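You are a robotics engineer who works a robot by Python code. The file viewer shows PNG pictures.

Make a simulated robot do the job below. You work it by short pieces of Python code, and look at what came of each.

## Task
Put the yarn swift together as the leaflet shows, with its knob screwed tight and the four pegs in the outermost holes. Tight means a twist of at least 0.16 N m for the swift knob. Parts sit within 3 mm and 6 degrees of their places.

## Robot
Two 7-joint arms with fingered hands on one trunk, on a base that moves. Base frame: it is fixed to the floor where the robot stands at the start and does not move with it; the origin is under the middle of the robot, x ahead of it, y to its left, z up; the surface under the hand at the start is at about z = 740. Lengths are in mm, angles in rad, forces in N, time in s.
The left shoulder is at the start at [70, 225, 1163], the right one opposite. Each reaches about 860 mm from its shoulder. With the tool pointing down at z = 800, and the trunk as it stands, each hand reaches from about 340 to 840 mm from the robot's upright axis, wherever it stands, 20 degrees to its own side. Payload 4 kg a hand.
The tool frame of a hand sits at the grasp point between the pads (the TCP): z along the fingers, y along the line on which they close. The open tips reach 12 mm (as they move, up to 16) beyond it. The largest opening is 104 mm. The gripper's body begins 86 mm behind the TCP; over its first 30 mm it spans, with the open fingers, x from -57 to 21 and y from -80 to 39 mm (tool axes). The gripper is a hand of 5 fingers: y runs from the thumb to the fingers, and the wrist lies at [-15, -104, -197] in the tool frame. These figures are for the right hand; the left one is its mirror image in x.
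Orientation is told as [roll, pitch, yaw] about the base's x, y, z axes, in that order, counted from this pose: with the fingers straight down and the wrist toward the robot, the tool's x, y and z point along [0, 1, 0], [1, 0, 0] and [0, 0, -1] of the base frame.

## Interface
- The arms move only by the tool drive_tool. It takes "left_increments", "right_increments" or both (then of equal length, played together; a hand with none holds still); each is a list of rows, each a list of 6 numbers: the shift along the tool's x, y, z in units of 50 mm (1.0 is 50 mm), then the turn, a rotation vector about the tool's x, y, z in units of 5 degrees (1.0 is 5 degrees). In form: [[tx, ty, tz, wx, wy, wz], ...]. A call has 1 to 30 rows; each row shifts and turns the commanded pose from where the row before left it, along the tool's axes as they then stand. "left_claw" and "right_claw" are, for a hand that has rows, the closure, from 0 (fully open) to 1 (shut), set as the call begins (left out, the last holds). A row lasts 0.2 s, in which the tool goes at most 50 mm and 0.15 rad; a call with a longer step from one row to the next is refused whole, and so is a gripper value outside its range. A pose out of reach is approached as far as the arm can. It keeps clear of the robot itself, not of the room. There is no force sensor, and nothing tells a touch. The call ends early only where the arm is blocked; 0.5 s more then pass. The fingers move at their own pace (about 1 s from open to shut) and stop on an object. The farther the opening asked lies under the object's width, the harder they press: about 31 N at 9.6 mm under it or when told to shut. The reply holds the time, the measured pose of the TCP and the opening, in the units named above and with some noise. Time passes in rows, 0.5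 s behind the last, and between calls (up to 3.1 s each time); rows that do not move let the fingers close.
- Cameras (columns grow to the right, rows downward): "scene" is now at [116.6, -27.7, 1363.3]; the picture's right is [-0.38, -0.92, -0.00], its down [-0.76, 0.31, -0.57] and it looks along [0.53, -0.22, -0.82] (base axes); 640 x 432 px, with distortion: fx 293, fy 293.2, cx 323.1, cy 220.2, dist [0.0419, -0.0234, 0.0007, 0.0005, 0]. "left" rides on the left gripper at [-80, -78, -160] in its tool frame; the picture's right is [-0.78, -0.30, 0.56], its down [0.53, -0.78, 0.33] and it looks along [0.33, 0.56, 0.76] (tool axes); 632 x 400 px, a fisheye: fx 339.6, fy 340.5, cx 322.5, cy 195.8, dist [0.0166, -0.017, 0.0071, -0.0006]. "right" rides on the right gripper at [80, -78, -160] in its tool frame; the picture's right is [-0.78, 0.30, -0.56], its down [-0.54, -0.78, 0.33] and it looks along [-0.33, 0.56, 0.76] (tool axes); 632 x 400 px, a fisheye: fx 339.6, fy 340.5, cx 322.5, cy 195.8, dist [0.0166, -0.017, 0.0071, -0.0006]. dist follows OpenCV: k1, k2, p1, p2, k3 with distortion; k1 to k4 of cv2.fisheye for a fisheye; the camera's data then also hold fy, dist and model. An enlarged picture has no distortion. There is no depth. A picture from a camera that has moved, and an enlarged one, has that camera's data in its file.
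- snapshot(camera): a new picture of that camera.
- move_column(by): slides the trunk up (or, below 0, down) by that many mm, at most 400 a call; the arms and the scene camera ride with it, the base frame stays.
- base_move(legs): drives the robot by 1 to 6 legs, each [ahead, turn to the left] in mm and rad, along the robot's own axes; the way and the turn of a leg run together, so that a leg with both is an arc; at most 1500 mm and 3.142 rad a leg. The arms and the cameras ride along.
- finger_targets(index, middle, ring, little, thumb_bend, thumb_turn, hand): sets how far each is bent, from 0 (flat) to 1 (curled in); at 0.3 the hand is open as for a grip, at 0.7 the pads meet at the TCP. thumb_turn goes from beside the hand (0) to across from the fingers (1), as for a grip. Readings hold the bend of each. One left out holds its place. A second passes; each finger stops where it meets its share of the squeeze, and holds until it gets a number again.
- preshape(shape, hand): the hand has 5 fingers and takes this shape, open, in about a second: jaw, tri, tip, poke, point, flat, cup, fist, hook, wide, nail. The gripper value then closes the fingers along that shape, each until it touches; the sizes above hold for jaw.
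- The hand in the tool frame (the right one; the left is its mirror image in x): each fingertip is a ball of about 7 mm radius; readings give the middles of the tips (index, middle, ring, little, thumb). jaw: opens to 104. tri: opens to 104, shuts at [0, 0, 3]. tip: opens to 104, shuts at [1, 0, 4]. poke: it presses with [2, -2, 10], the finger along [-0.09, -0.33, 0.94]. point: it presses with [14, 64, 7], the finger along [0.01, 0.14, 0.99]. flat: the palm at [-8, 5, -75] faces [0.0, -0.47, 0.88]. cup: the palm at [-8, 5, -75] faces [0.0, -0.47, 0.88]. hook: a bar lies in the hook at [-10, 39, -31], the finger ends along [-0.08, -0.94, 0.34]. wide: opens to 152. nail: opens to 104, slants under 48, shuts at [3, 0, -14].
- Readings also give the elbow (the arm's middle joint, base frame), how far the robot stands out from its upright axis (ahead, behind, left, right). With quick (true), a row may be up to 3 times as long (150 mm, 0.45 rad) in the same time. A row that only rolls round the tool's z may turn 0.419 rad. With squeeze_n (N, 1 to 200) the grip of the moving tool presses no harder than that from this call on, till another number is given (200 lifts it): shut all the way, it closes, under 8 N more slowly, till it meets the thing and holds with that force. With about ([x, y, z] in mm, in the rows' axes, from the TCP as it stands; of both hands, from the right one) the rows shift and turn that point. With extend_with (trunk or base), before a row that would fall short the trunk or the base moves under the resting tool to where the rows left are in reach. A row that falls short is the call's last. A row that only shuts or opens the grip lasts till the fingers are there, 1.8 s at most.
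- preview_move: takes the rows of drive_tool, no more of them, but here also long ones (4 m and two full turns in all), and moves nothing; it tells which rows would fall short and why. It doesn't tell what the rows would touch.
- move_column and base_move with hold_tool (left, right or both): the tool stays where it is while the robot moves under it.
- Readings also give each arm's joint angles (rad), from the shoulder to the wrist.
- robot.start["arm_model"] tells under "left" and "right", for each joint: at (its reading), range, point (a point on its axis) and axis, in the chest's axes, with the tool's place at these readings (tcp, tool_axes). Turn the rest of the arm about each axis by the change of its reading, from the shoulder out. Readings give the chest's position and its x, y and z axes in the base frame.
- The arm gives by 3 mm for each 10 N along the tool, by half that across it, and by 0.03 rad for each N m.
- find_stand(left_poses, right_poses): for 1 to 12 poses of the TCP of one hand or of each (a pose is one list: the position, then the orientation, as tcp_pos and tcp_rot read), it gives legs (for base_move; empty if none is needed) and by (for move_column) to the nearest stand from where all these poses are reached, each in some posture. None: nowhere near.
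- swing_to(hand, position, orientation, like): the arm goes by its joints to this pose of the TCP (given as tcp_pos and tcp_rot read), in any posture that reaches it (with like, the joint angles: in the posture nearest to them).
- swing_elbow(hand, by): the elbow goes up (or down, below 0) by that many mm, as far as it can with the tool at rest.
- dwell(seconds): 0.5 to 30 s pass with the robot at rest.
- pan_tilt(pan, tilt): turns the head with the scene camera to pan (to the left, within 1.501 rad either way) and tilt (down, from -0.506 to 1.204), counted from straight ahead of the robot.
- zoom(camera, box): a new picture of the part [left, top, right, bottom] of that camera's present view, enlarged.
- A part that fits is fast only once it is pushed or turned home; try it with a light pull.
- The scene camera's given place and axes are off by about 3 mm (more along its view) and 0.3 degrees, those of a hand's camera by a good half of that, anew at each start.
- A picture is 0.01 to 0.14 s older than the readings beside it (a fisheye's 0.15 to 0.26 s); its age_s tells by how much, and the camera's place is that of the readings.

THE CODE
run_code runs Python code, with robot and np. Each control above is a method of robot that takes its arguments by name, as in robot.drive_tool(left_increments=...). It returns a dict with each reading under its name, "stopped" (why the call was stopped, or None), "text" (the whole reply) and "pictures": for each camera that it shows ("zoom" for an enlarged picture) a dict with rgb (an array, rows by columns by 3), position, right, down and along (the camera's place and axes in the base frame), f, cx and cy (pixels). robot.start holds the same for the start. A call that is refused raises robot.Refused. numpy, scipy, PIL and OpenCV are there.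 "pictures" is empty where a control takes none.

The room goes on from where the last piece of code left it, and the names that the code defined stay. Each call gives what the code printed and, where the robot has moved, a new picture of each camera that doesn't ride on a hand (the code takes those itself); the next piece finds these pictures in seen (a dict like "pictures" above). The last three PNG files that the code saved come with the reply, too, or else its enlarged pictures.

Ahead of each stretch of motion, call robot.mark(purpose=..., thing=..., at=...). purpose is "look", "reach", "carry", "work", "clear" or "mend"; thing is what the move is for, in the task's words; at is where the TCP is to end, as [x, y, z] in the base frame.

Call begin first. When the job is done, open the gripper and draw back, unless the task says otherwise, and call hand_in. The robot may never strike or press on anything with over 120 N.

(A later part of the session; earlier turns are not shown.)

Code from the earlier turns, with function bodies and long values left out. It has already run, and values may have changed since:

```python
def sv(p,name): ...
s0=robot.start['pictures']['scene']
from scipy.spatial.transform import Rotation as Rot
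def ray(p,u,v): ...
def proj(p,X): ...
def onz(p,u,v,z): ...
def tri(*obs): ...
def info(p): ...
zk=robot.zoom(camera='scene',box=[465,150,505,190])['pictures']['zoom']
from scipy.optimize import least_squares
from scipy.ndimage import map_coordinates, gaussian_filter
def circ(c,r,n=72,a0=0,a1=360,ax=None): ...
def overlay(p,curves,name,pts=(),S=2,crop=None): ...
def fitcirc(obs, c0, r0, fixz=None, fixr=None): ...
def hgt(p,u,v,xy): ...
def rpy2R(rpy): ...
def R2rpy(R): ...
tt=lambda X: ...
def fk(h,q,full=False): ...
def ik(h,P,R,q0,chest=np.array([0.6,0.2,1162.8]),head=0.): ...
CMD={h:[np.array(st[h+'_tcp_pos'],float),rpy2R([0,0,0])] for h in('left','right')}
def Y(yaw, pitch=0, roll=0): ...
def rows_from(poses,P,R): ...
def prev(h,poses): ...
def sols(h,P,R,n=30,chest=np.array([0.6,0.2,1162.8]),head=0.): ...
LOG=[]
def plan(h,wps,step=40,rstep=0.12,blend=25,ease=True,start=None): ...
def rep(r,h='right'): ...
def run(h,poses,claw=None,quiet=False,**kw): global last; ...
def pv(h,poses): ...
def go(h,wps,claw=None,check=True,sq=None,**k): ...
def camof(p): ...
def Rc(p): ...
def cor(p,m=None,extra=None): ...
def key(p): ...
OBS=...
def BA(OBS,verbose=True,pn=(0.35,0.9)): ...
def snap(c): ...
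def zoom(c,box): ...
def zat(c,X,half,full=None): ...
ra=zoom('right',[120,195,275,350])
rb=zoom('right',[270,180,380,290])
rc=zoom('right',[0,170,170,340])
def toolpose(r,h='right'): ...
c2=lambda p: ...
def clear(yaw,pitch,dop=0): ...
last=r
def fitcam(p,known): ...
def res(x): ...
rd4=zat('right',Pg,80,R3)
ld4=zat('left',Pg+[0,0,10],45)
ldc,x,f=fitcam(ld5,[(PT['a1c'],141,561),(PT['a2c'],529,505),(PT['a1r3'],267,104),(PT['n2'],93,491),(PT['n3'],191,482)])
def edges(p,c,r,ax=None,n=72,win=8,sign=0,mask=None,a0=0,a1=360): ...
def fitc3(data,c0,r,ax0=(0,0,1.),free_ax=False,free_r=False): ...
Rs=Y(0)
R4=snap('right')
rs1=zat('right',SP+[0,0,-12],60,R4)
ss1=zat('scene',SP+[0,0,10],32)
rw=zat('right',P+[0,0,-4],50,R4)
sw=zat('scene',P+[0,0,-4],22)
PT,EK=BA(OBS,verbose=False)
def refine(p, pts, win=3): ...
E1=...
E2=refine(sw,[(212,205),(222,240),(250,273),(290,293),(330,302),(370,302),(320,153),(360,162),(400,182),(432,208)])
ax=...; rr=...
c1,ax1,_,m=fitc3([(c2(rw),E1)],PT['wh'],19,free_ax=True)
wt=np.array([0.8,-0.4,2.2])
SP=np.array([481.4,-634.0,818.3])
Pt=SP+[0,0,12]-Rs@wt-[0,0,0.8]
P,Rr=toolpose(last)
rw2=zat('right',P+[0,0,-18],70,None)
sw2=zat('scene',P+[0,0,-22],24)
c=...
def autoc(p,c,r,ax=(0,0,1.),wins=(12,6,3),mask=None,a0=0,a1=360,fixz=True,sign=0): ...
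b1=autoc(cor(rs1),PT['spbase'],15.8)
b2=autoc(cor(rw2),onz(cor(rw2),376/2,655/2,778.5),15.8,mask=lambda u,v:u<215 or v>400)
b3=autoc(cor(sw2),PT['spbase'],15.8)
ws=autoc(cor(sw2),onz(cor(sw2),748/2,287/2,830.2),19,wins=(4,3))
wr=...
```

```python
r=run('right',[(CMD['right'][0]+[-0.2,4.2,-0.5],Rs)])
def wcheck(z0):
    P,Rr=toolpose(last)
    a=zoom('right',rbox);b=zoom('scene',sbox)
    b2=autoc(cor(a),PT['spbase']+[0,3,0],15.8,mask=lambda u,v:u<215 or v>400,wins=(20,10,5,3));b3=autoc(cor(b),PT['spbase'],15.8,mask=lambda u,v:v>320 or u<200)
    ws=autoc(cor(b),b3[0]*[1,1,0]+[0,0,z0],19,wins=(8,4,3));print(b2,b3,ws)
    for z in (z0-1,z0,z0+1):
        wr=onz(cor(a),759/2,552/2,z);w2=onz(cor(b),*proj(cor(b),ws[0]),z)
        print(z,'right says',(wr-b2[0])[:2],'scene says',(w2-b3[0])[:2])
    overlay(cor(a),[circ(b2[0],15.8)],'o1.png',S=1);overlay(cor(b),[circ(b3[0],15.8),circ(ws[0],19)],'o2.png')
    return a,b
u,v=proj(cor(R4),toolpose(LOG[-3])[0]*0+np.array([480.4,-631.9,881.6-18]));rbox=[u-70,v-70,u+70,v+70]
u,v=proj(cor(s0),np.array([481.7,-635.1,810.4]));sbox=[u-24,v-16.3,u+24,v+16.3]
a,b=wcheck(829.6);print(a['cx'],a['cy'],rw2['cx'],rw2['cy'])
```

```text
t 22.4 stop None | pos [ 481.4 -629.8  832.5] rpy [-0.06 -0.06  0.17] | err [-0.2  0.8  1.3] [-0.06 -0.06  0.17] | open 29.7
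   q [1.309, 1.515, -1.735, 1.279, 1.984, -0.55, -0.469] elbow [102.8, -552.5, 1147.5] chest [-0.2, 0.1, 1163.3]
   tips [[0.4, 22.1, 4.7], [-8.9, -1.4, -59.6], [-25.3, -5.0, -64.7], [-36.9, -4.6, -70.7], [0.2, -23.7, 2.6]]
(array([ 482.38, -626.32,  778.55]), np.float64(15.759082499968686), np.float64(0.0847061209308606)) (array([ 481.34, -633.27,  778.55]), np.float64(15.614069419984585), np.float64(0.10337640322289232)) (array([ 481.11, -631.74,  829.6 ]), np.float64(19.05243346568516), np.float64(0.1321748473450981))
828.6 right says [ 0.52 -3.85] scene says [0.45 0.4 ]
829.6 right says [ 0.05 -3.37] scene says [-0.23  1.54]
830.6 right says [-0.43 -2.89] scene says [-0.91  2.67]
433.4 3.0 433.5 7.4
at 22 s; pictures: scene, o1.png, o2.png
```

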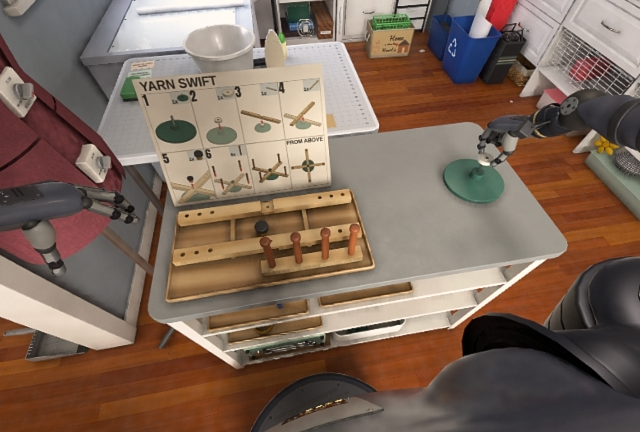

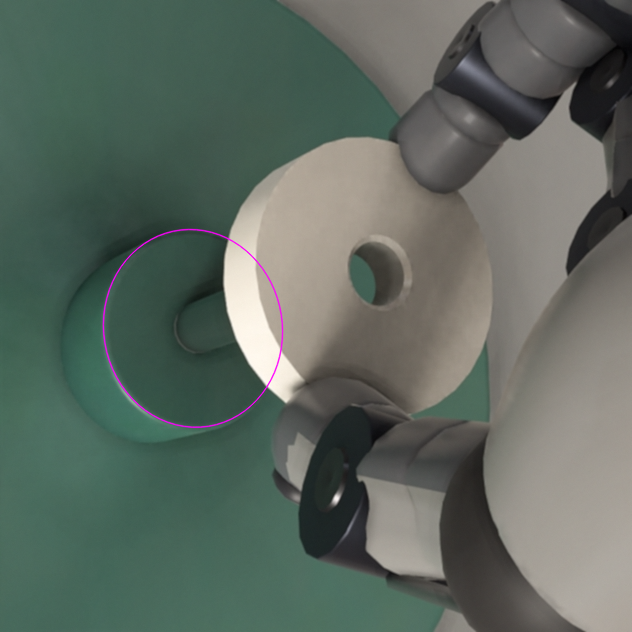

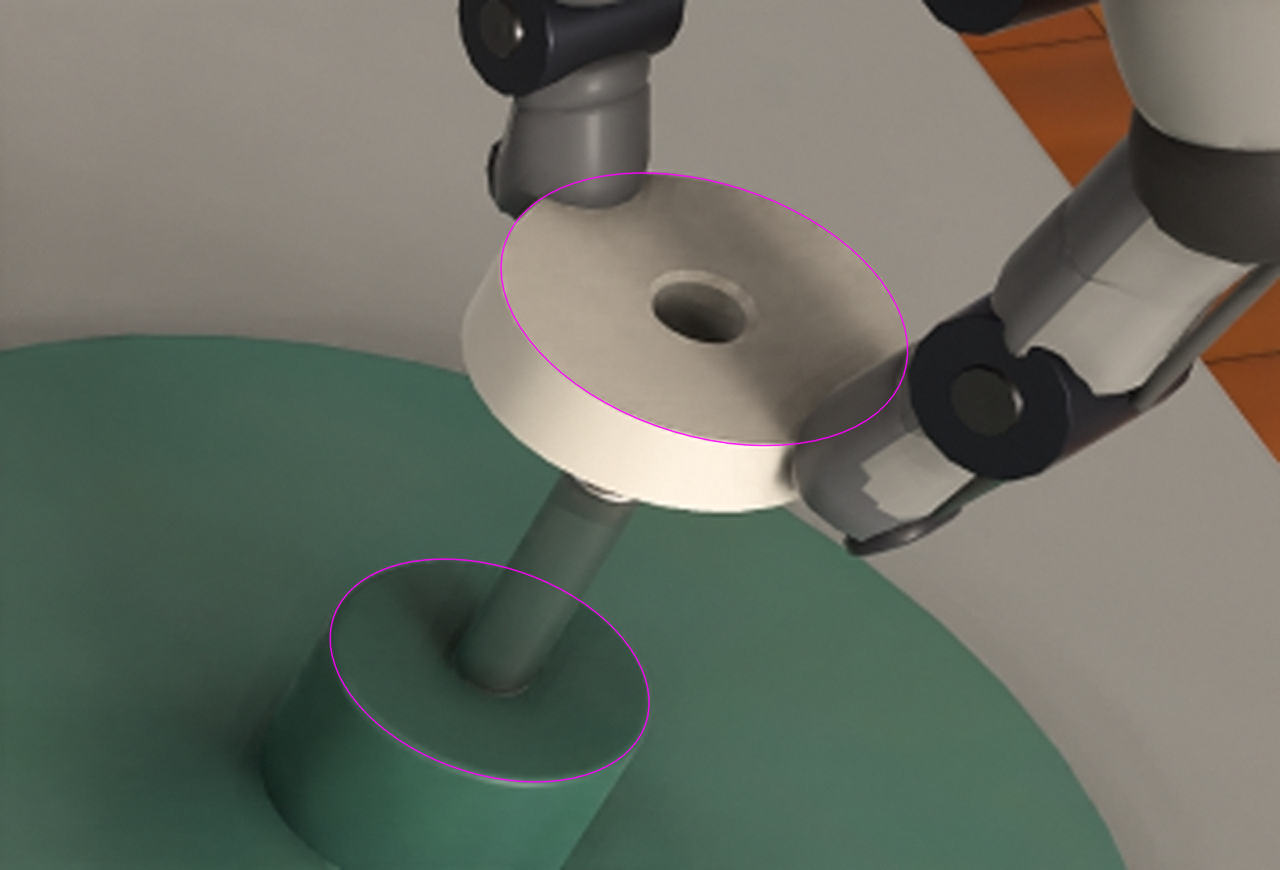

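```python
print(a['age_s'],b['age_s'],rw2['age_s'],sw2['age_s'],rs1['age_s'],ss1['age_s'])
r=robot.dwell(seconds=0.5);last=r;rep(r)
a,b=wcheck(829.6)
```

```text
0.225 0.042 0.224 0.04 0.203 0.053
t 22.9 stop None | pos [ 481.4 -630.2  832.3] rpy [-0.06 -0.06  0.17] | err [-0.2  0.4  1.1] [-0.06 -0.06  0.17] | open 29.7
   q [1.309, 1.515, -1.735, 1.278, 1.988, -0.548, -0.471] elbow [102.8, -552.5, 1147.5] chest [-0.2, 0.0, 1163.3]
   tips [[0.4, 22.1, 4.7], [-8.9, -1.4, -59.6], [-25.3, -5.0, -64.7], [-36.9, -4.6, -70.7], [0.2, -23.7, 2.6]]
(array([ 483.02, -629.81,  778.55]), np.float64(15.821105891105876), np.float64(0.08530545599140105)) (array([ 481.31, -633.34,  778.55]), np.float64(15.626123903049262), np.float64(0.09046345982746384)) (array([ 480.8 , -632.09,  829.6 ]), np.float64(19.06332325434301), np.float64(0.1149343198070838))
828.6 right says [-0.24 -0.66] scene says [0.17 0.12]
829.6 right says [-0.71 -0.17] scene says [-0.51  1.25]
830.6 right says [-1.19  0.31] scene says [-1.19  2.38]
at 23 s; pictures: scene, o1.png, o2.png
```

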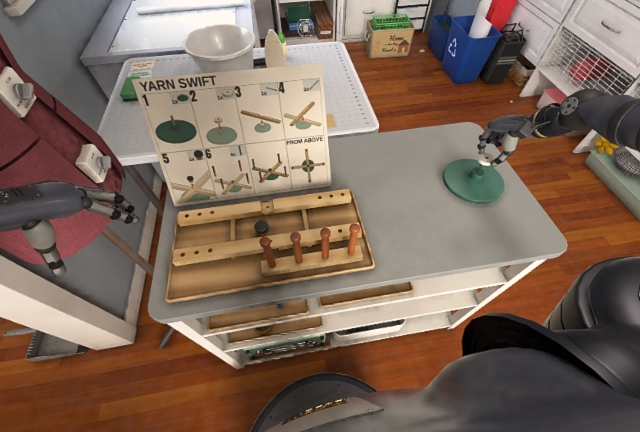

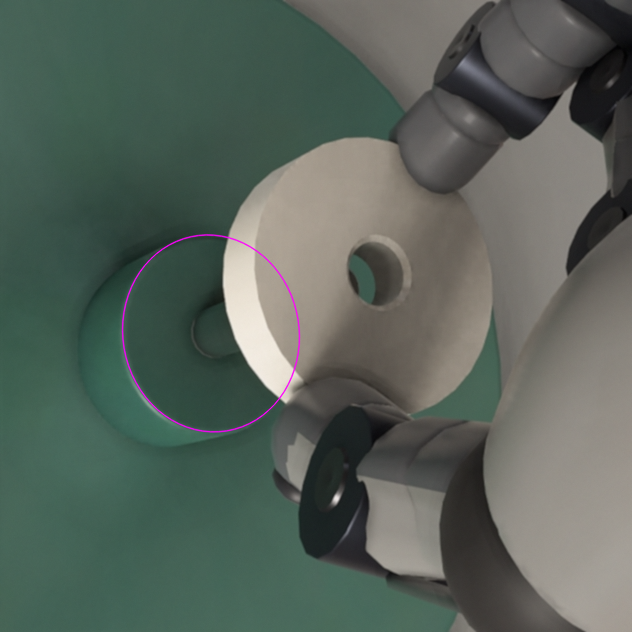

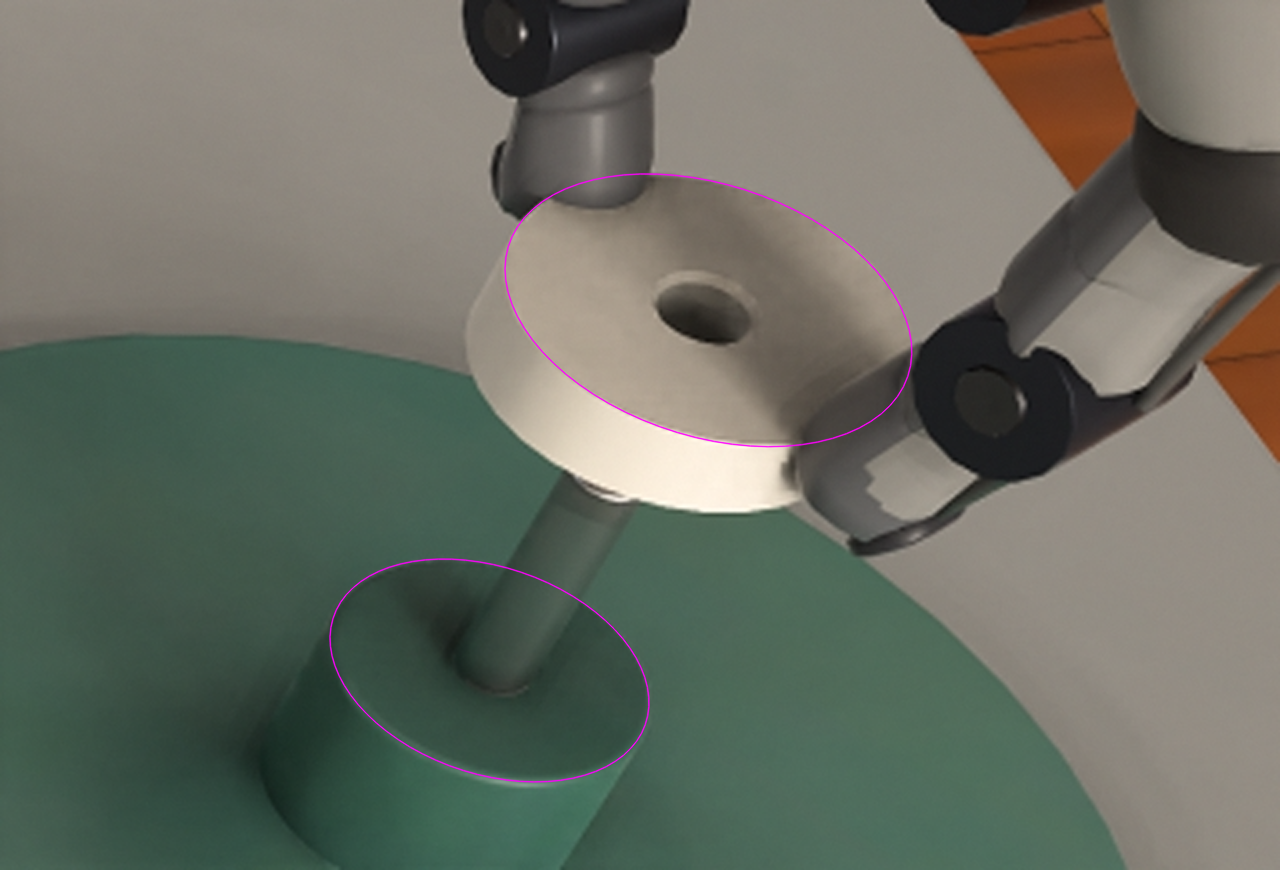

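```python
def hold(poses,n=2): return poses+[poses[-1]]*n
P0=CMD['right'][0].copy()+[0.3,0.2,0]
r=run('right',hold([(P0-[0,0,z],Rs) for z in (2.5,5,8,12)],1))
a=zoom('right',rbox);b=zoom('scene',sbox)
```

```text
t 24.1 stop None | pos [ 482.7 -630.6  819. ] rpy [-0.06 -0.06  0.17] | err [ 0.8 -0.2 -0.2] [-0.06 -0.06  0.17] | open 29.3
   q [1.278, 1.492, -1.742, 1.253, 2.032, -0.518, -0.508] elbow [110.8, -549.3, 1148.2] chest [-0.4, 0.3, 1163.3]
   tips [[0.1, 20.4, 4.6], [-8.9, -1.4, -59.6], [-24.5, -3.7, -65.1], [-36.9, -4.6, -70.7], [0.1, -23.9, 3.1]]
at 24 s; pictures: scene, 136_zoom.png, 137_zoom.png
```

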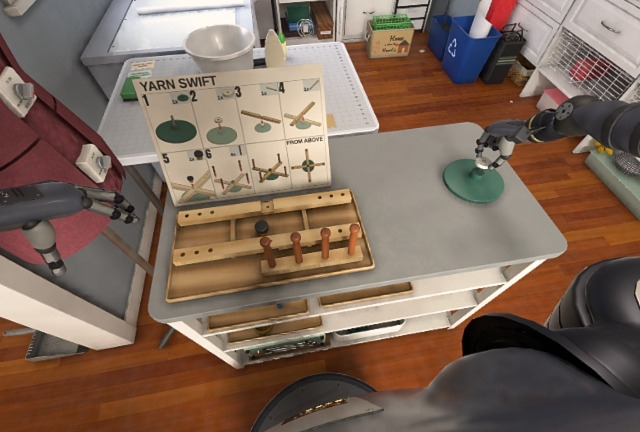

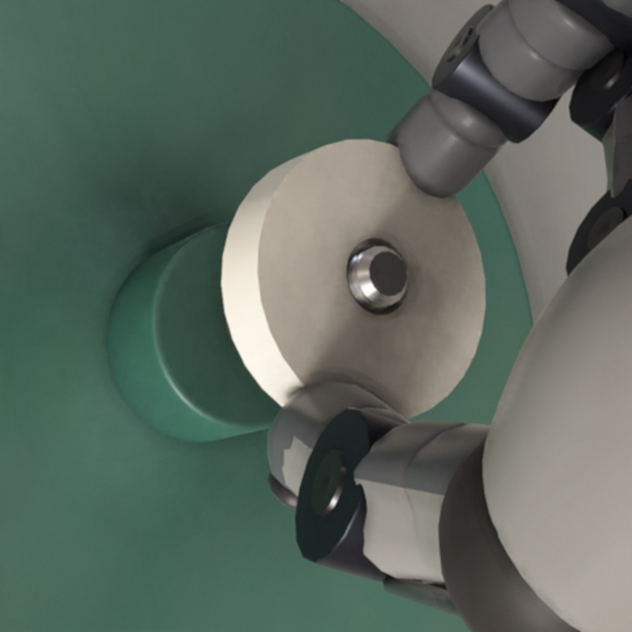

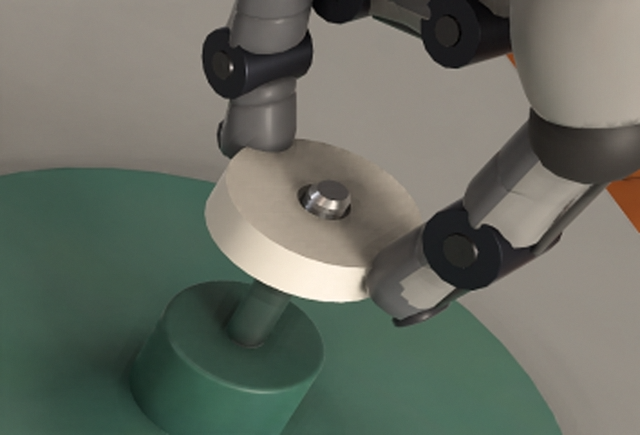

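```python
P0=CMD['right'][0].copy()+[-0.8,0.2,0]
r=run('right',hold([(P0-[0,0,z],Rs) for z in (4,10,17,23,27,29)],1))
a=zoom('right',rbox);b=zat('scene',[481,-633,795],24)
```

```text
t 25.6 stop None | pos [ 481.8 -630.1  792.1] rpy [-0.06 -0.17  0.17] | err [0.7 0.1 1.9] [-0.06 -0.17  0.17] | open 29.3
   q [1.204, 1.454, -1.749, 1.208, 2.142, -0.454, -0.602] elbow [121.8, -549.1, 1138.3] chest [-0.8, 0.6, 1163.3]
   tips [[0.1, 20.4, 4.6], [-8.9, -1.4, -59.6], [-24.5, -3.7, -65.1], [-36.9, -4.6, -70.7], [-1.0, -24.0, 3.5]]
at 26 s; pictures: scene, 140_zoom.png, 142_zoom.png
```

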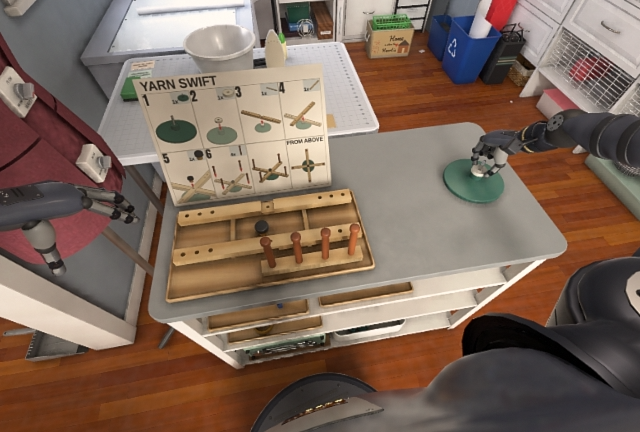

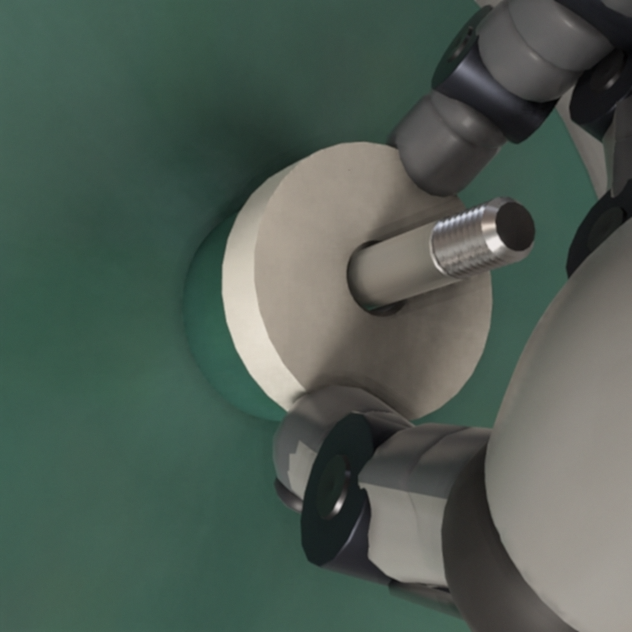

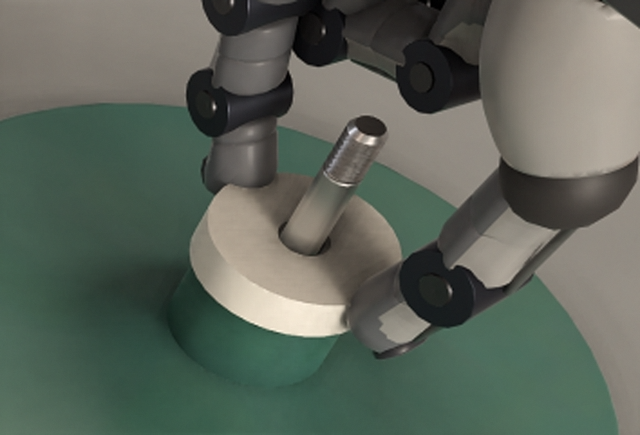

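```python
Pq,Rq=np.array([535.7,-89.7,758.1]),rpy2R(np.radians([-0.11,-1.26,43.77]))
X,e=tri((cor(rd4),488,234),(ldc if False else cor(ld4),234,286));print('middle DIP cap when open 46',Rq.T@(X-Pq),e)
P,Rr=toolpose(last)
X,e=tri((cor(a),514,226),(cor(b),370,126));print('spindle top',Rr.T@(X-P),e)
OBS['sptop']=[(zk,319,112),(a,514,226),(b,370,126)];OBS['spbase']=[(zk,251,229)];del OBS['spbase'],OBS['spthr'],OBS['wh']
for k in OBS: OBS[k]=[o for o in OBS[k] if o[0] is not ra and o[0] is not rb and o[0] is not rc]
OBS={k:v for k,v in OBS.items() if len(v)>1}
OBS['washer2']+=[(rd4,319,299),(ld4,316,368)];OBS['a1c']+=[(ld4,76,469)];OBS['a2c']+=[(ld4,476,411)]
OBS['wtop']=[(a,379,279),(b,305,236)]
PT,EK=BA(OBS)
print(Rr.T@(PT['sptop']-P),Rr.T@(PT['wtop']-P))
```

```text
middle DIP cap when open 46 [ -2.85   3.24 -32.16] [0.38 0.38]
spindle top [  4.16  -4.31 -33.8 ] [0.62 0.62]
scene [-0.01 -0.21  2.25  0.09 -1.1  -2.28]
left [ 0.35  0.39 -0.73 -0.57  0.96  0.61]
right [ 0.75 -1.43  0.87  0.71  0.52  1.59]
washer [ 523.91 -118.69  754.09] [0.28 0.16 0.21 0.27]
a1c [592.09 -70.07 766.37] [0.28 0.09 0.56 0.17 0.41 0.15]
a2c [486.35 -47.51 775.23] [0.12 0.55 0.18 0.28 0.04 0.27]
a1r3 [ 563.39 -201.86  775.6 ] [0.05 0.2  0.14]
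a1r2 [ 556.99 -231.39  775.13] [0.07 0.08 0.06]
a1r1 [ 550.63 -260.71  775.44] [0.09 0.04]
a2r3 [ 457.3  -178.94  775.43] [0.09 0.07 0.28 0.25]
a2r2 [ 450.95 -208.29  775.37] [0.15 0.29 0.12]
a2r1 [ 444.44 -237.53  774.94] [0.13 0.22]
thumb [ 359.72 -440.44 1010.14] [0.07 0.01]
hc [451.37 -13.55 764.77] [0.5  0.26 0.22]
n1 [610.58 -57.93 775.33] [0.08 0.03]
n2 [604.27 -89.87 774.89] [0.24 0.37 0.28 0.51 0.35]
n3 [572.87 -83.16 774.43] [0.2  0.37 0.42 0.42 0.17]
washer2 [534.3  -90.38 754.62] [0.11 0.18 0.06 0.03 0.18]
sptop [ 479.32 -627.51  822.45] [0.29 0.04 0.21]
wtop [ 479.01 -627.96  792.28] [0.   0.02]
[  2.57  -2.38 -30.36] [ 2.15 -2.79 -0.19]
at 26 s; pictures: none, as the robot has not moved
```

```python
robot.mark(purpose='clear',thing='washer',at=[481,-630,850])
r=robot.finger_targets(index=0.54,thumb_bend=0.5,hand='right');last=r;rep(r);print(r['right_bend'])
A1=PT['a1c'].copy();av=np.array([0.2142,0.9768,0]);nv=np.array([0.9768,-0.2142,0]);Ra=Y(-12.37)
Pg=A1-34*av;Pg[2]=771
r=run('right',[(CMD['right'][0]+[0,0,z],Rs) for z in (8,26,52)]) if False else None
robot.mark(purpose='reach',thing='swift arm with the notch up',at=Pg.round().tolist())
P0=CMD['right'][0].copy()
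r=go('right',[(P0+[0,0,45],Rs,22),(P0+[10,50,85],Rs,40),(Pg+[0,-40,100],Ra),(Pg+[0,0,85],Ra,30)],step=48,blend=20)
r=robot.preshape(shape='tri',hand='right');last=r;rep(r)
R5=snap('right');sv(R5,'o1.png');L5=snap('left');sv(L5,'o2.png');sv(zat('scene',[481,-633,795],30),'o3.png')
```

```text
t 26.9 stop None | pos [ 481.8 -629.4  789.9] rpy [-0.06 -0.06  0.17] | err [ 0.7  0.8 -0.3] [-0.06 -0.06  0.17] | open 47.1
   q [1.203, 1.452, -1.751, 1.206, 2.142, -0.452, -0.6] elbow [122.1, -552.8, 1138.7] chest [0.7, -0.5, 1164.0]
   tips [[2.8, 27.8, 3.9], [-8.9, -1.4, -59.6], [-24.5, -3.7, -65.1], [-36.9, -4.6, -70.7], [-3.1, -34.7, 3.1]]
[0.54, 1.0, 1.0, 1.0, 0.51, 1.0]
t 30.6 stop None | pos [ 584.6 -104.   855.7] rpy [ -0.29   0.06 -12.32] | err [-0.21 -0.72 -0.3 ] [-0.27  0.12  0.05] | open 47.4
   q [1.374, 0.539, -1.651, 1.742, 0.719, -1.375, 1.553] elbow [358.4, -377.4, 1102.0] chest [-0.2, 0.1, 1161.8]
   tips [[5.7, 27.9, 4.9], [-8.9, -1.4, -59.6], [-24.5, -3.7, -65.1], [-36.9, -4.6, -70.7], [-3.1, -34.7, 3.1]]
t 31.5 stop None | pos [ 584.8 -105.3  854.3] rpy [ -0.29   0.06 -12.32] | err [-0.01 -2.02 -1.7 ] [-0.27  0.12  0.05] | open 97.3
   q [1.372, 0.539, -1.651, 1.74, 0.719, -1.374, 1.552] elbow [358.4, -377.4, 1102.0] chest [-0.0, 0.2, 1161.8]
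   tips [[7.7, 54.4, 4.2], [-8.7, 48.7, 3.9], [-25.3, -7.1, -59.1], [-36.8, -7.9, -64.5], [0.6, -57.8, 1.9]]
at 32 s; pictures: scene, o1.png, o2.png, o3.png
```

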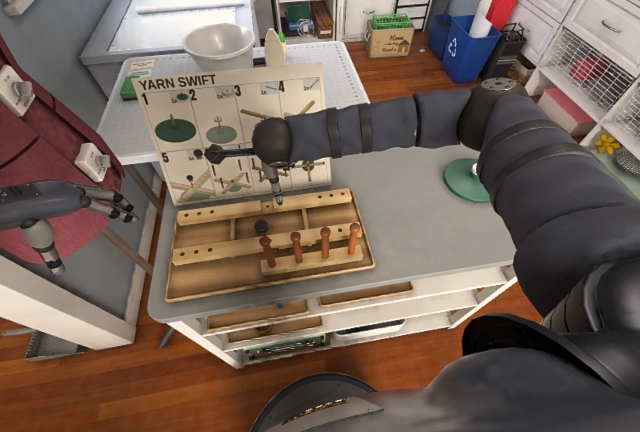

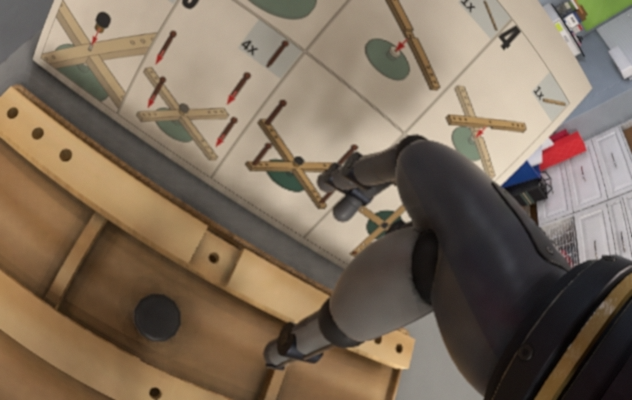

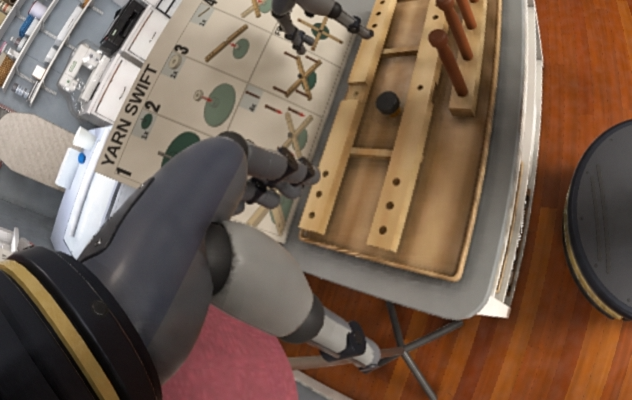

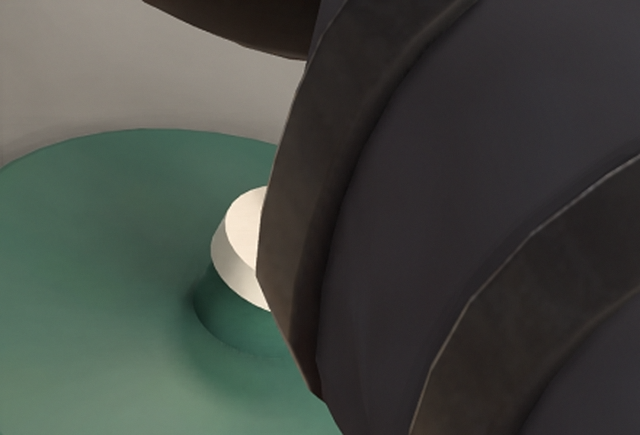

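```python
r=run('right',hold(plan('right',[(Pg+[0,0,22],Ra)],step=28),1),claw=0.5)
R5=snap('right');ra5=zat('right',A1-12*av,95,R5);la5=zat('left',Pg+[0,0,45],70)
for p in (ra5,la5): print({n:proj(cor(p),PT[n]).round(1).tolist() for n in('a1c','n1','n2','n3','a2c')})
```

```text
t 33.1 stop None | pos [ 587.5 -105.6  791.7] rpy [ -0.29   0.06 -12.32] | err [ 2.69 -2.32 -1.3 ] [-0.27  0.12  0.05] | open 48.3
   q [1.26, 0.506, -1.695, 1.641, 0.606, -1.276, 1.588] elbow [354.5, -368.5, 1071.1] chest [0.6, 0.4, 1164.6]
   tips [[8.2, 32.0, 3.9], [-9.2, 29.6, 4.4], [-24.9, -7.3, -56.5], [-35.3, -8.0, -63.5], [-0.4, -31.3, 3.2]]
{'a1c': [294.1, 260.4], 'n1': [276.3, 143.4], 'n2': [411.7, 224.3], 'n3': [349.7, 366.3], 'a2c': [-28.8, 947.5]}
{'a1c': [346.2, 448.0], 'n1': [290.5, 473.0], 'n2': [314.0, 401.3], 'n3': [383.8, 394.4], 'a2c': [605.0, 410.6]}
at 33 s; pictures: scene, 155_zoom.png, 157_zoom.png
```

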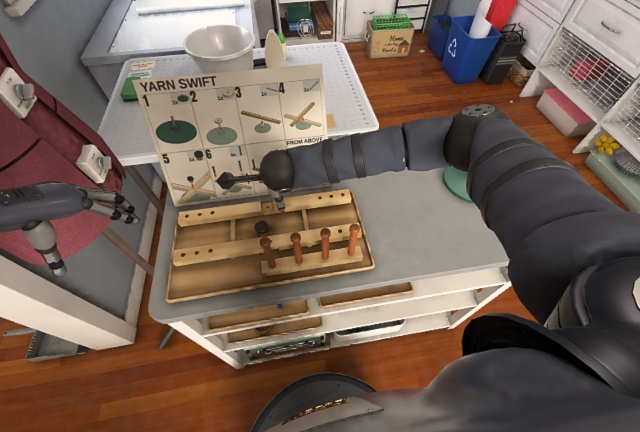

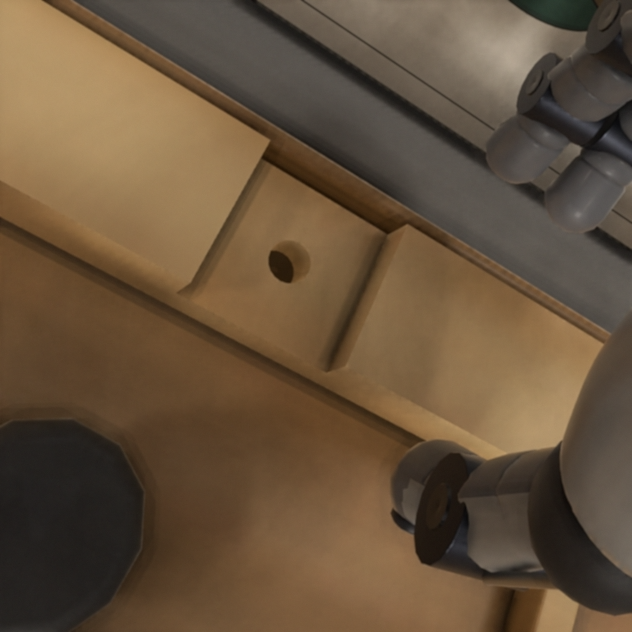

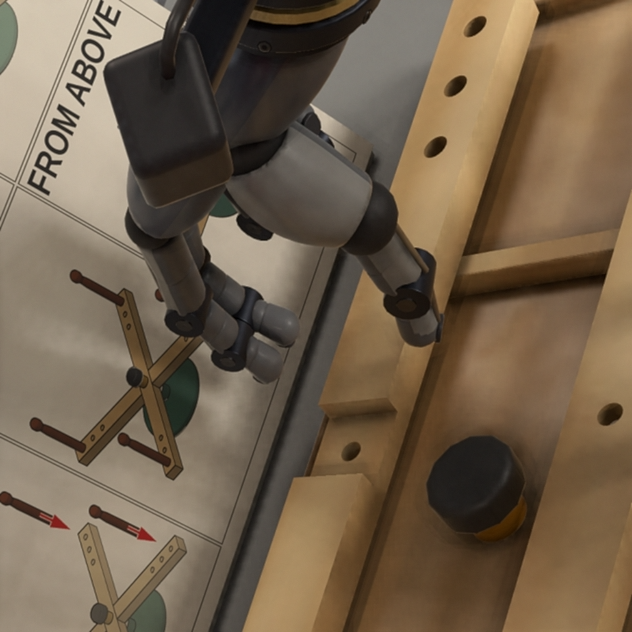

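```python
Pc=Pg+[-1.5,1.0,0.3]
r=run('right',hold([(Pc+[0,0,z],Ra) for z in (14,5,0)],1))
la6=zat('left',Pg+[0,0,75],70);sv(la6,'o3.png');Pq6=toolpose(last)
r=run('right',[(Pc,Ra)]*3,claw=1,squeeze_n=28)
ra6=zat('right',A1-12*av,95);sv(ra6,'o1.png');sv(zat('left',Pg,45),'o2.png')
```

```text
t 34.1 stop None | pos [ 584.7 -101.9  772.3] rpy [ -0.29   0.06 -12.32] | err [1.39 0.38 1.  ] [-0.27  0.12  0.05] | open 50.7
   q [1.22, 0.489, -1.703, 1.611, 0.565, -1.253, 1.606] elbow [349.1, -365.6, 1057.5] chest [0.7, 0.4, 1164.6]
   tips [[7.6, 33.2, 4.1], [-8.8, 32.4, 4.2], [-25.3, -7.7, -54.5], [-36.4, -7.9, -61.9], [0.2, -33.0, 2.5]]
t 36.2 stop None | pos [ 585.2 -102.3  772.1] rpy [ -0.29   0.06 -12.32] | err [ 1.89 -0.02  0.8 ] [-0.27  0.12  0.05] | open 22.5
   q [1.22, 0.489, -1.703, 1.609, 0.565, -1.253, 1.606] elbow [349.1, -365.6, 1057.5] chest [0.8, 0.4, 1164.6]
   tips [[7.8, 20.0, 4.2], [-8.2, 19.6, 3.6], [-25.3, -7.0, -63.4], [-36.7, -6.9, -68.3], [2.0, -21.0, 2.8]]
at 36 s; pictures: scene, o3.png, o1.png, o2.png
```

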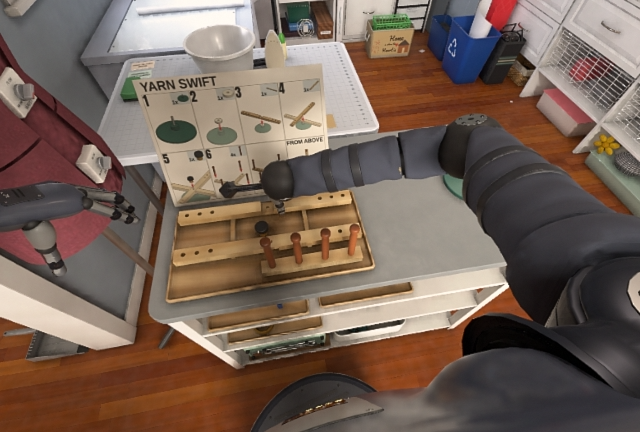

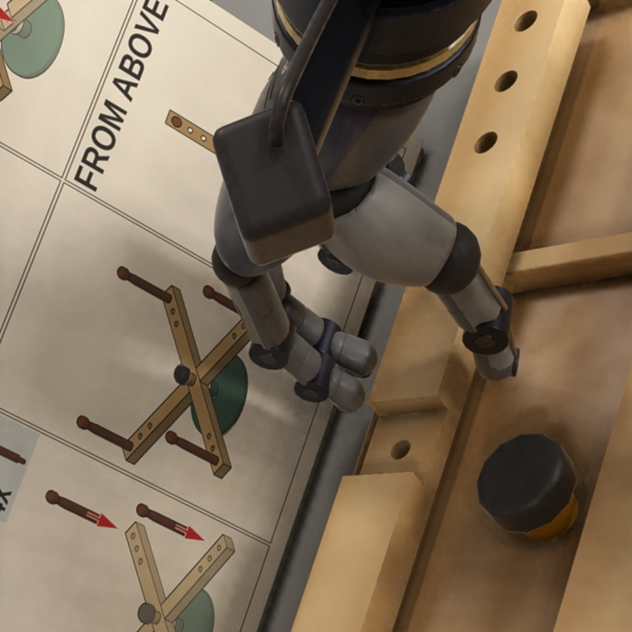

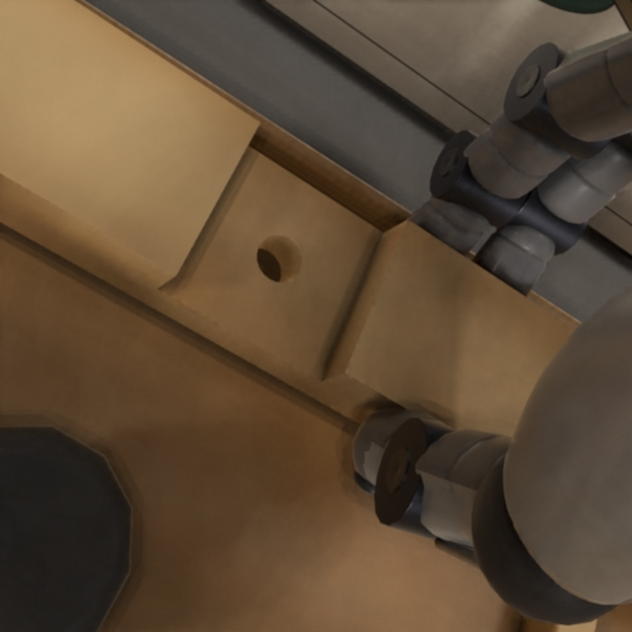

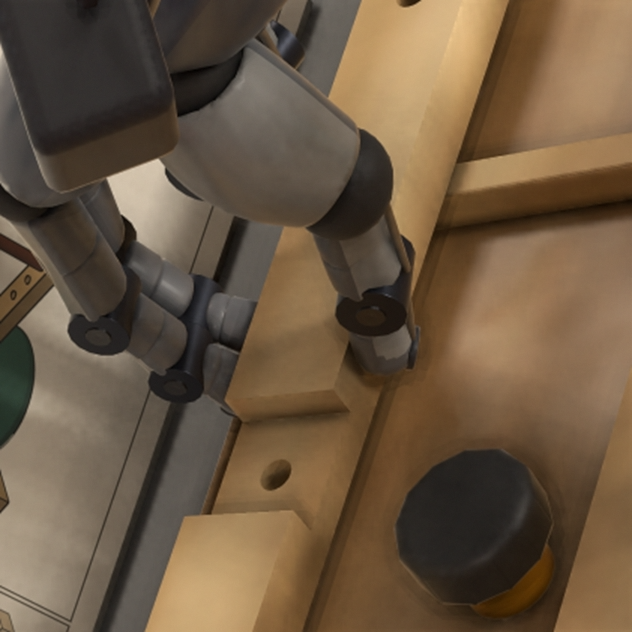

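```python
ra6p=toolpose(last)
robot.mark(purpose='carry',thing='swift arm with the notch up',at=[474,-663,803])
r=run('right',hold([(Pc+[0,0,z],Ra) for z in (5,15,30,48,60)],2))
R6=snap('right');sv(R6,'o1.png');ra7=zoom('right',[0,40,400,400]);L6=snap('left');la7=zoom('left',[260,0,440,200]);sv(la7,'o2.png');sa7=zoom('scene',[160,150,380,260]);sv(sa7,'o3.png')
```

```text
t 37.7 stop None | pos [ 582.9 -102.6  832.6] rpy [ -0.4    0.06 -12.32] | err [-0.41 -0.32  1.3 ] [-0.38  0.14  0.05] | open 22.2
   q [1.316, 0.524, -1.655, 1.712, 0.663, -1.353, 1.566] elbow [356.8, -372.7, 1089.2] chest [0.9, 0.4, 1164.4]
   tips [[7.8, 20.0, 4.2], [-8.2, 19.6, 3.6], [-25.2, -3.8, -66.9], [-37.7, -5.1, -71.4], [2.0, -21.0, 2.8]]
at 38 s; pictures: scene, o1.png, o2.png, o3.png
```

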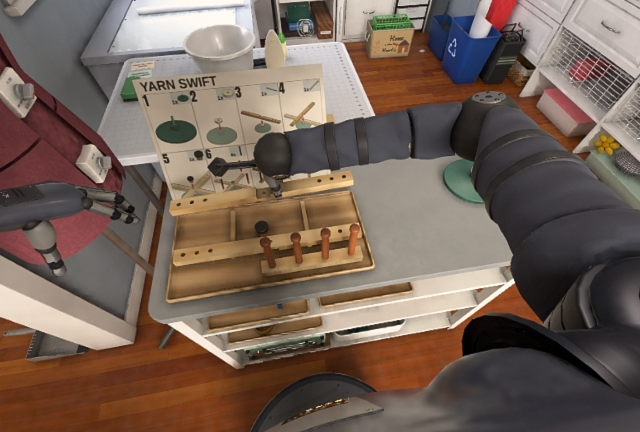

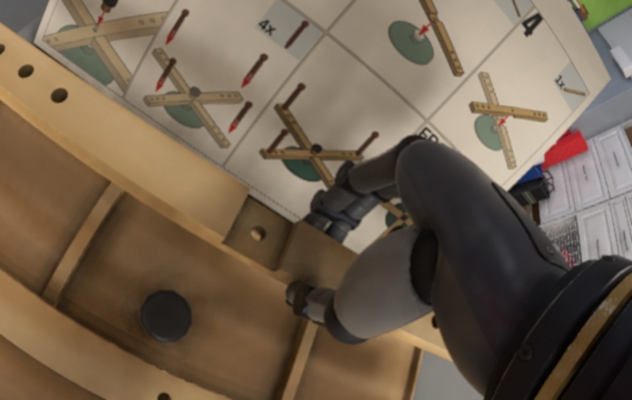

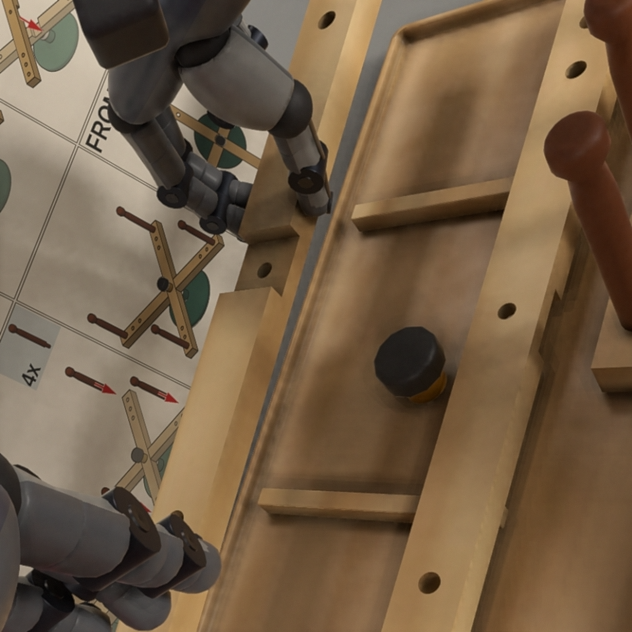

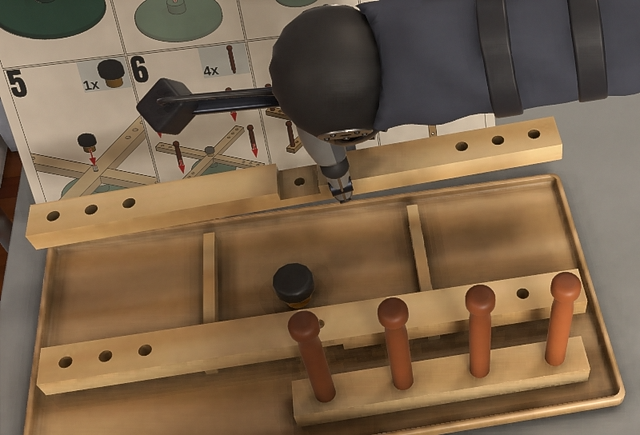

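```python
def fitpose(obs,c0,R0_,verbose=True):
    # obs: (pic,(model xyz),u,v); residuals in mm across the ray, weighted by distance
    rs=[(ray(p,u,v),np.array(m,float)) for p,m,u,v in obs]
    def res(x,raw=False):
        R=Rot.from_rotvec(x[3:]).as_matrix()@R0_;o=[]
        for (a,d),m in rs:
            v=x[:3]+R@m-a;o.append(np.cross(v,d)/(1 if raw else 0.1+0.001*np.linalg.norm(v)))
        return np.array(o) if raw else np.concatenate(o)
    s=least_squares(res,np.r_[c0,0,0,0],loss='soft_l1');R=Rot.from_rotvec(s.x[3:]).as_matrix()@R0_
    if verbose: print('resid',np.linalg.norm(res(s.x,True),axis=1))
    return s.x[:3],R
def armR(yaw): # columns: along (+a), across, up
    a=np.radians(yaw);ax=np.array([-np.sin(a),np.cos(a),0]);return np.array([ax,np.cross([0,0,1],ax),[0,0,1]]).T
P,Rr=toolpose(last)
rh=zat('right',P+36*av+[0,0,-6],55,R6);rl=zoom('right',[0,30,100,130])
obs=[(cor(sa7),(s,0,0),u,v) for s,u,v in [(195,53,216),(165,91,210),(135,129,203),(-135,461,146),(-165,498,140),(-195,534,134)]]+[(cor(sa7),(0,0,-9),300,182),(cor(la7),(0,0,-9),264,270),(cor(la7),(-135,0,0),326,20),(cor(R6),(0,0,-9),257.5,233.5),(cor(R6),(135,0,0),60,95),(cor(R6),(165,0,0),26,71)]
c,Rb=fitpose(obs,P+34*av,armR(-12.4));print(c,Rb,'\ntool',Rr.T@(c-P),Rr.T@Rb)
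def armcurves(c,R,notch=-9):
    T=lambda m:np.array(m,float)@R.T+c
    cv=[T([[215,16,0],[16.3,16,0],[16.3,-16,0],[215,-16,0],[215,16,0]]),T([[-215,16,0],[-16.3,16,0],[-16.3,-16,0],[-215,-16,0],[-215,16,0]])]
    cv=[np.concatenate([np.linspace(a,b,12) for a,b in zip(k[:-1],k[1:])]) for k in cv]
    cv+=[circ(T([0,0,notch]),4.3,ax=R[:,2])]+[circ(T([s,0,0]),5.2,ax=R[:,2]) for s in(195,165,135,-135,-165,-195)]
    return cv
overlay(cor(rh),armcurves(c,Rb),'o1.png');overlay(cor(rl),armcurves(c,Rb),'o2.png',S=1)
```

```text
resid [0.91 1.1  0.8  0.81 1.25 1.32 1.06 1.52 1.92 0.42 0.41 0.25]
[591.89 -68.39 833.3 ] [[ 0.21 -0.97  0.1 ]
 [ 0.98  0.22  0.03]
 [-0.05  0.09  0.99]] 
tool [35.34  1.49 -0.95] [[ 1.    0.    0.04]
 [ 0.   -1.    0.09]
 [ 0.04 -0.09 -1.  ]]
at 38 s; pictures: o1.png, o2.png
```

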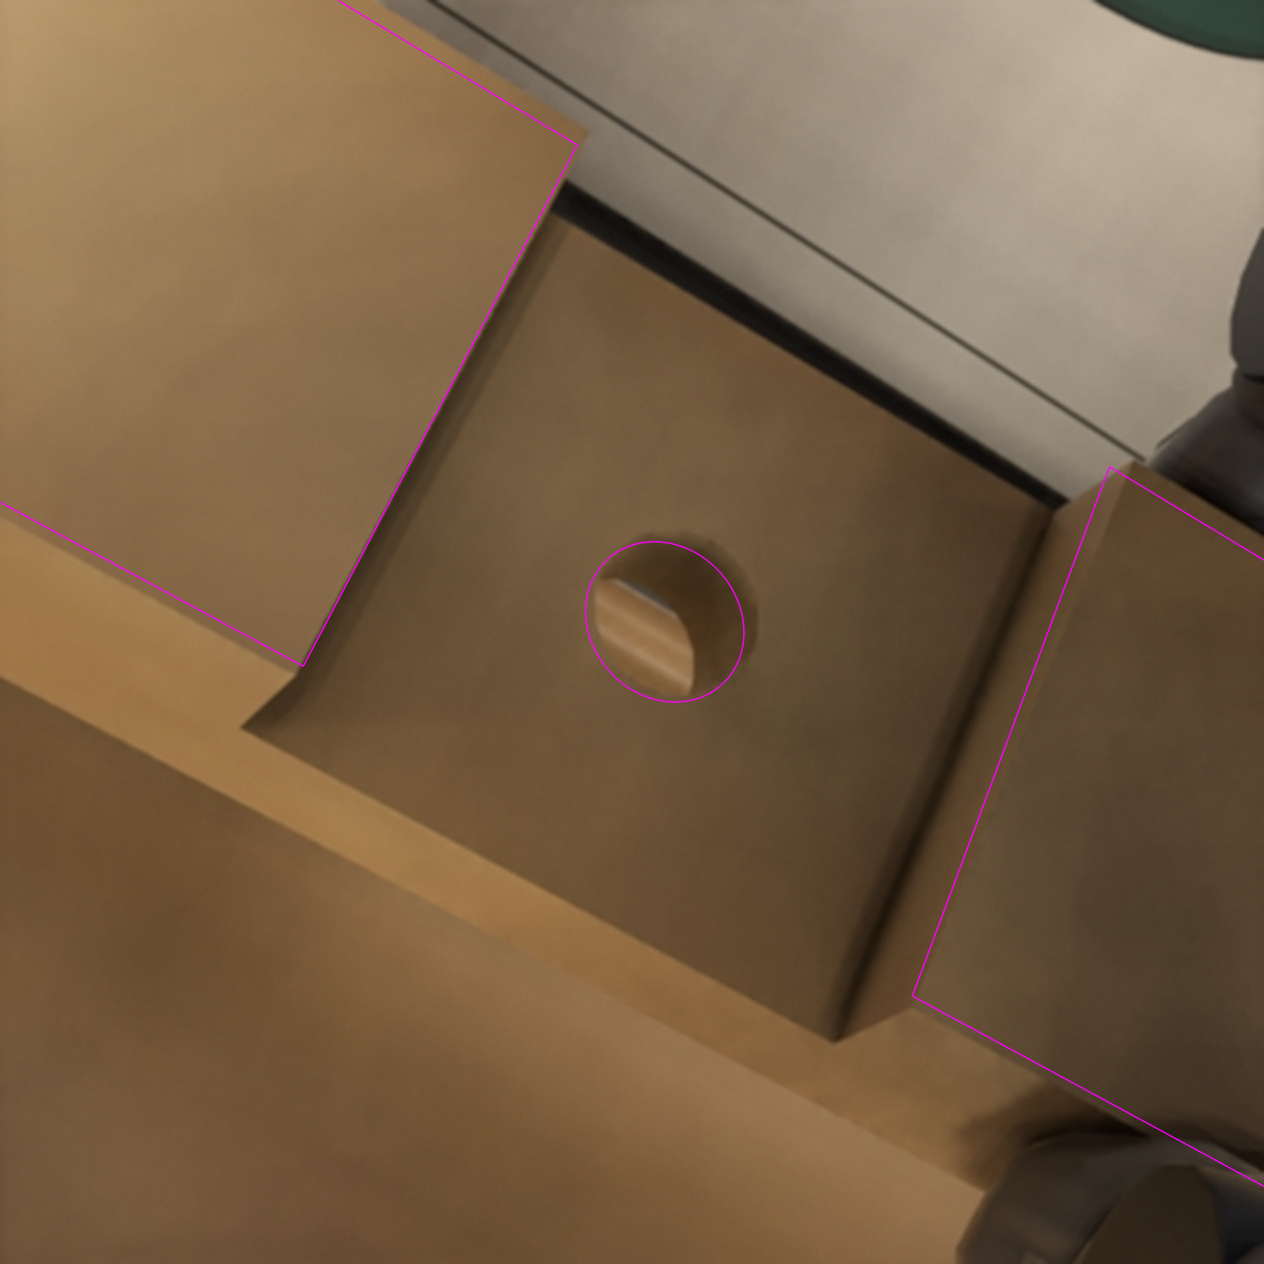

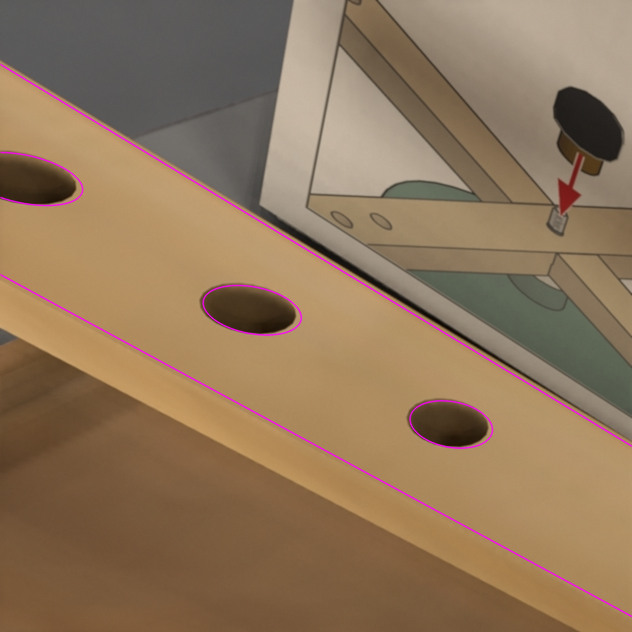

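```python
NOT=[((16.3,-16,0),590,131),((16.3,16,0),298,675),((16.3,16,-9),243,727),((-16.3,-16,0),1134,462),((-16.3,-16,-9),1055,511),((-16.3,16,0),912,1008),((-16.3,16,-9),836,1042),((0,0,-9),674,616)]
o_r=[(cor(rh),m,u/2-.25,v/2-.25) for m,u,v in NOT]+[(cor(rl),(s,0,0),u,v) for s,u,v in[(135,448,423),(165,249,309)]]
c,Rb=fitpose(o_r,c,Rb);print('right only',Rr.T@(c-P),Rr.T@Rb)
c_,Rb_=fitpose(o_r+obs[:9],c,Rb);print('all',Rr.T@(c_-P),Rr.T@Rb_)
c6,Rb6=fitpose([(cor(ra6),m,u,v) for m,u,v in [((16.3,-16,0),261,122),((16.3,16,0),178,275),((16.3,16,-9),158,288),((-16.3,-16,0),408,220),((-16.3,-16,-9),384,231),((-16.3,16,0),346,373),((-16.3,16,-9),324,379),((0,0,-9),280,259)]],A1+[0,0,9],armR(-12.4));print('before lift',c6,ra6p[1].T@(c6-ra6p[0]),ra6p[1].T@Rb6)
```

```text
resid [0.1  0.04 0.13 0.2  0.07 0.07 0.12 0.28 0.03 0.01]
right only [35.48  0.76 -2.83] [[ 1.    0.    0.05]
 [ 0.   -1.    0.02]
 [ 0.05 -0.02 -1.  ]]
resid [0.33 0.28 0.19 0.25 0.19 0.13 0.18 0.25 0.29 0.11 0.89 1.09 0.8  0.32 0.76 0.82 1.05 2.22 2.17]
all [35.08  1.18 -1.63] [[ 1.   -0.    0.05]
 [-0.   -1.    0.01]
 [ 0.05 -0.01 -1.  ]]
resid [0.01 0.03 0.18 0.3  0.18 0.15 0.53 0.18]
before lift [592.68 -69.41 776.64] [33.71  0.29 -4.71] [[ 1.    0.01 -0.  ]
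 [ 0.01 -1.    0.01]
 [-0.   -0.01 -1.  ]]
at 38 s; pictures: none, as the robot has not moved
```

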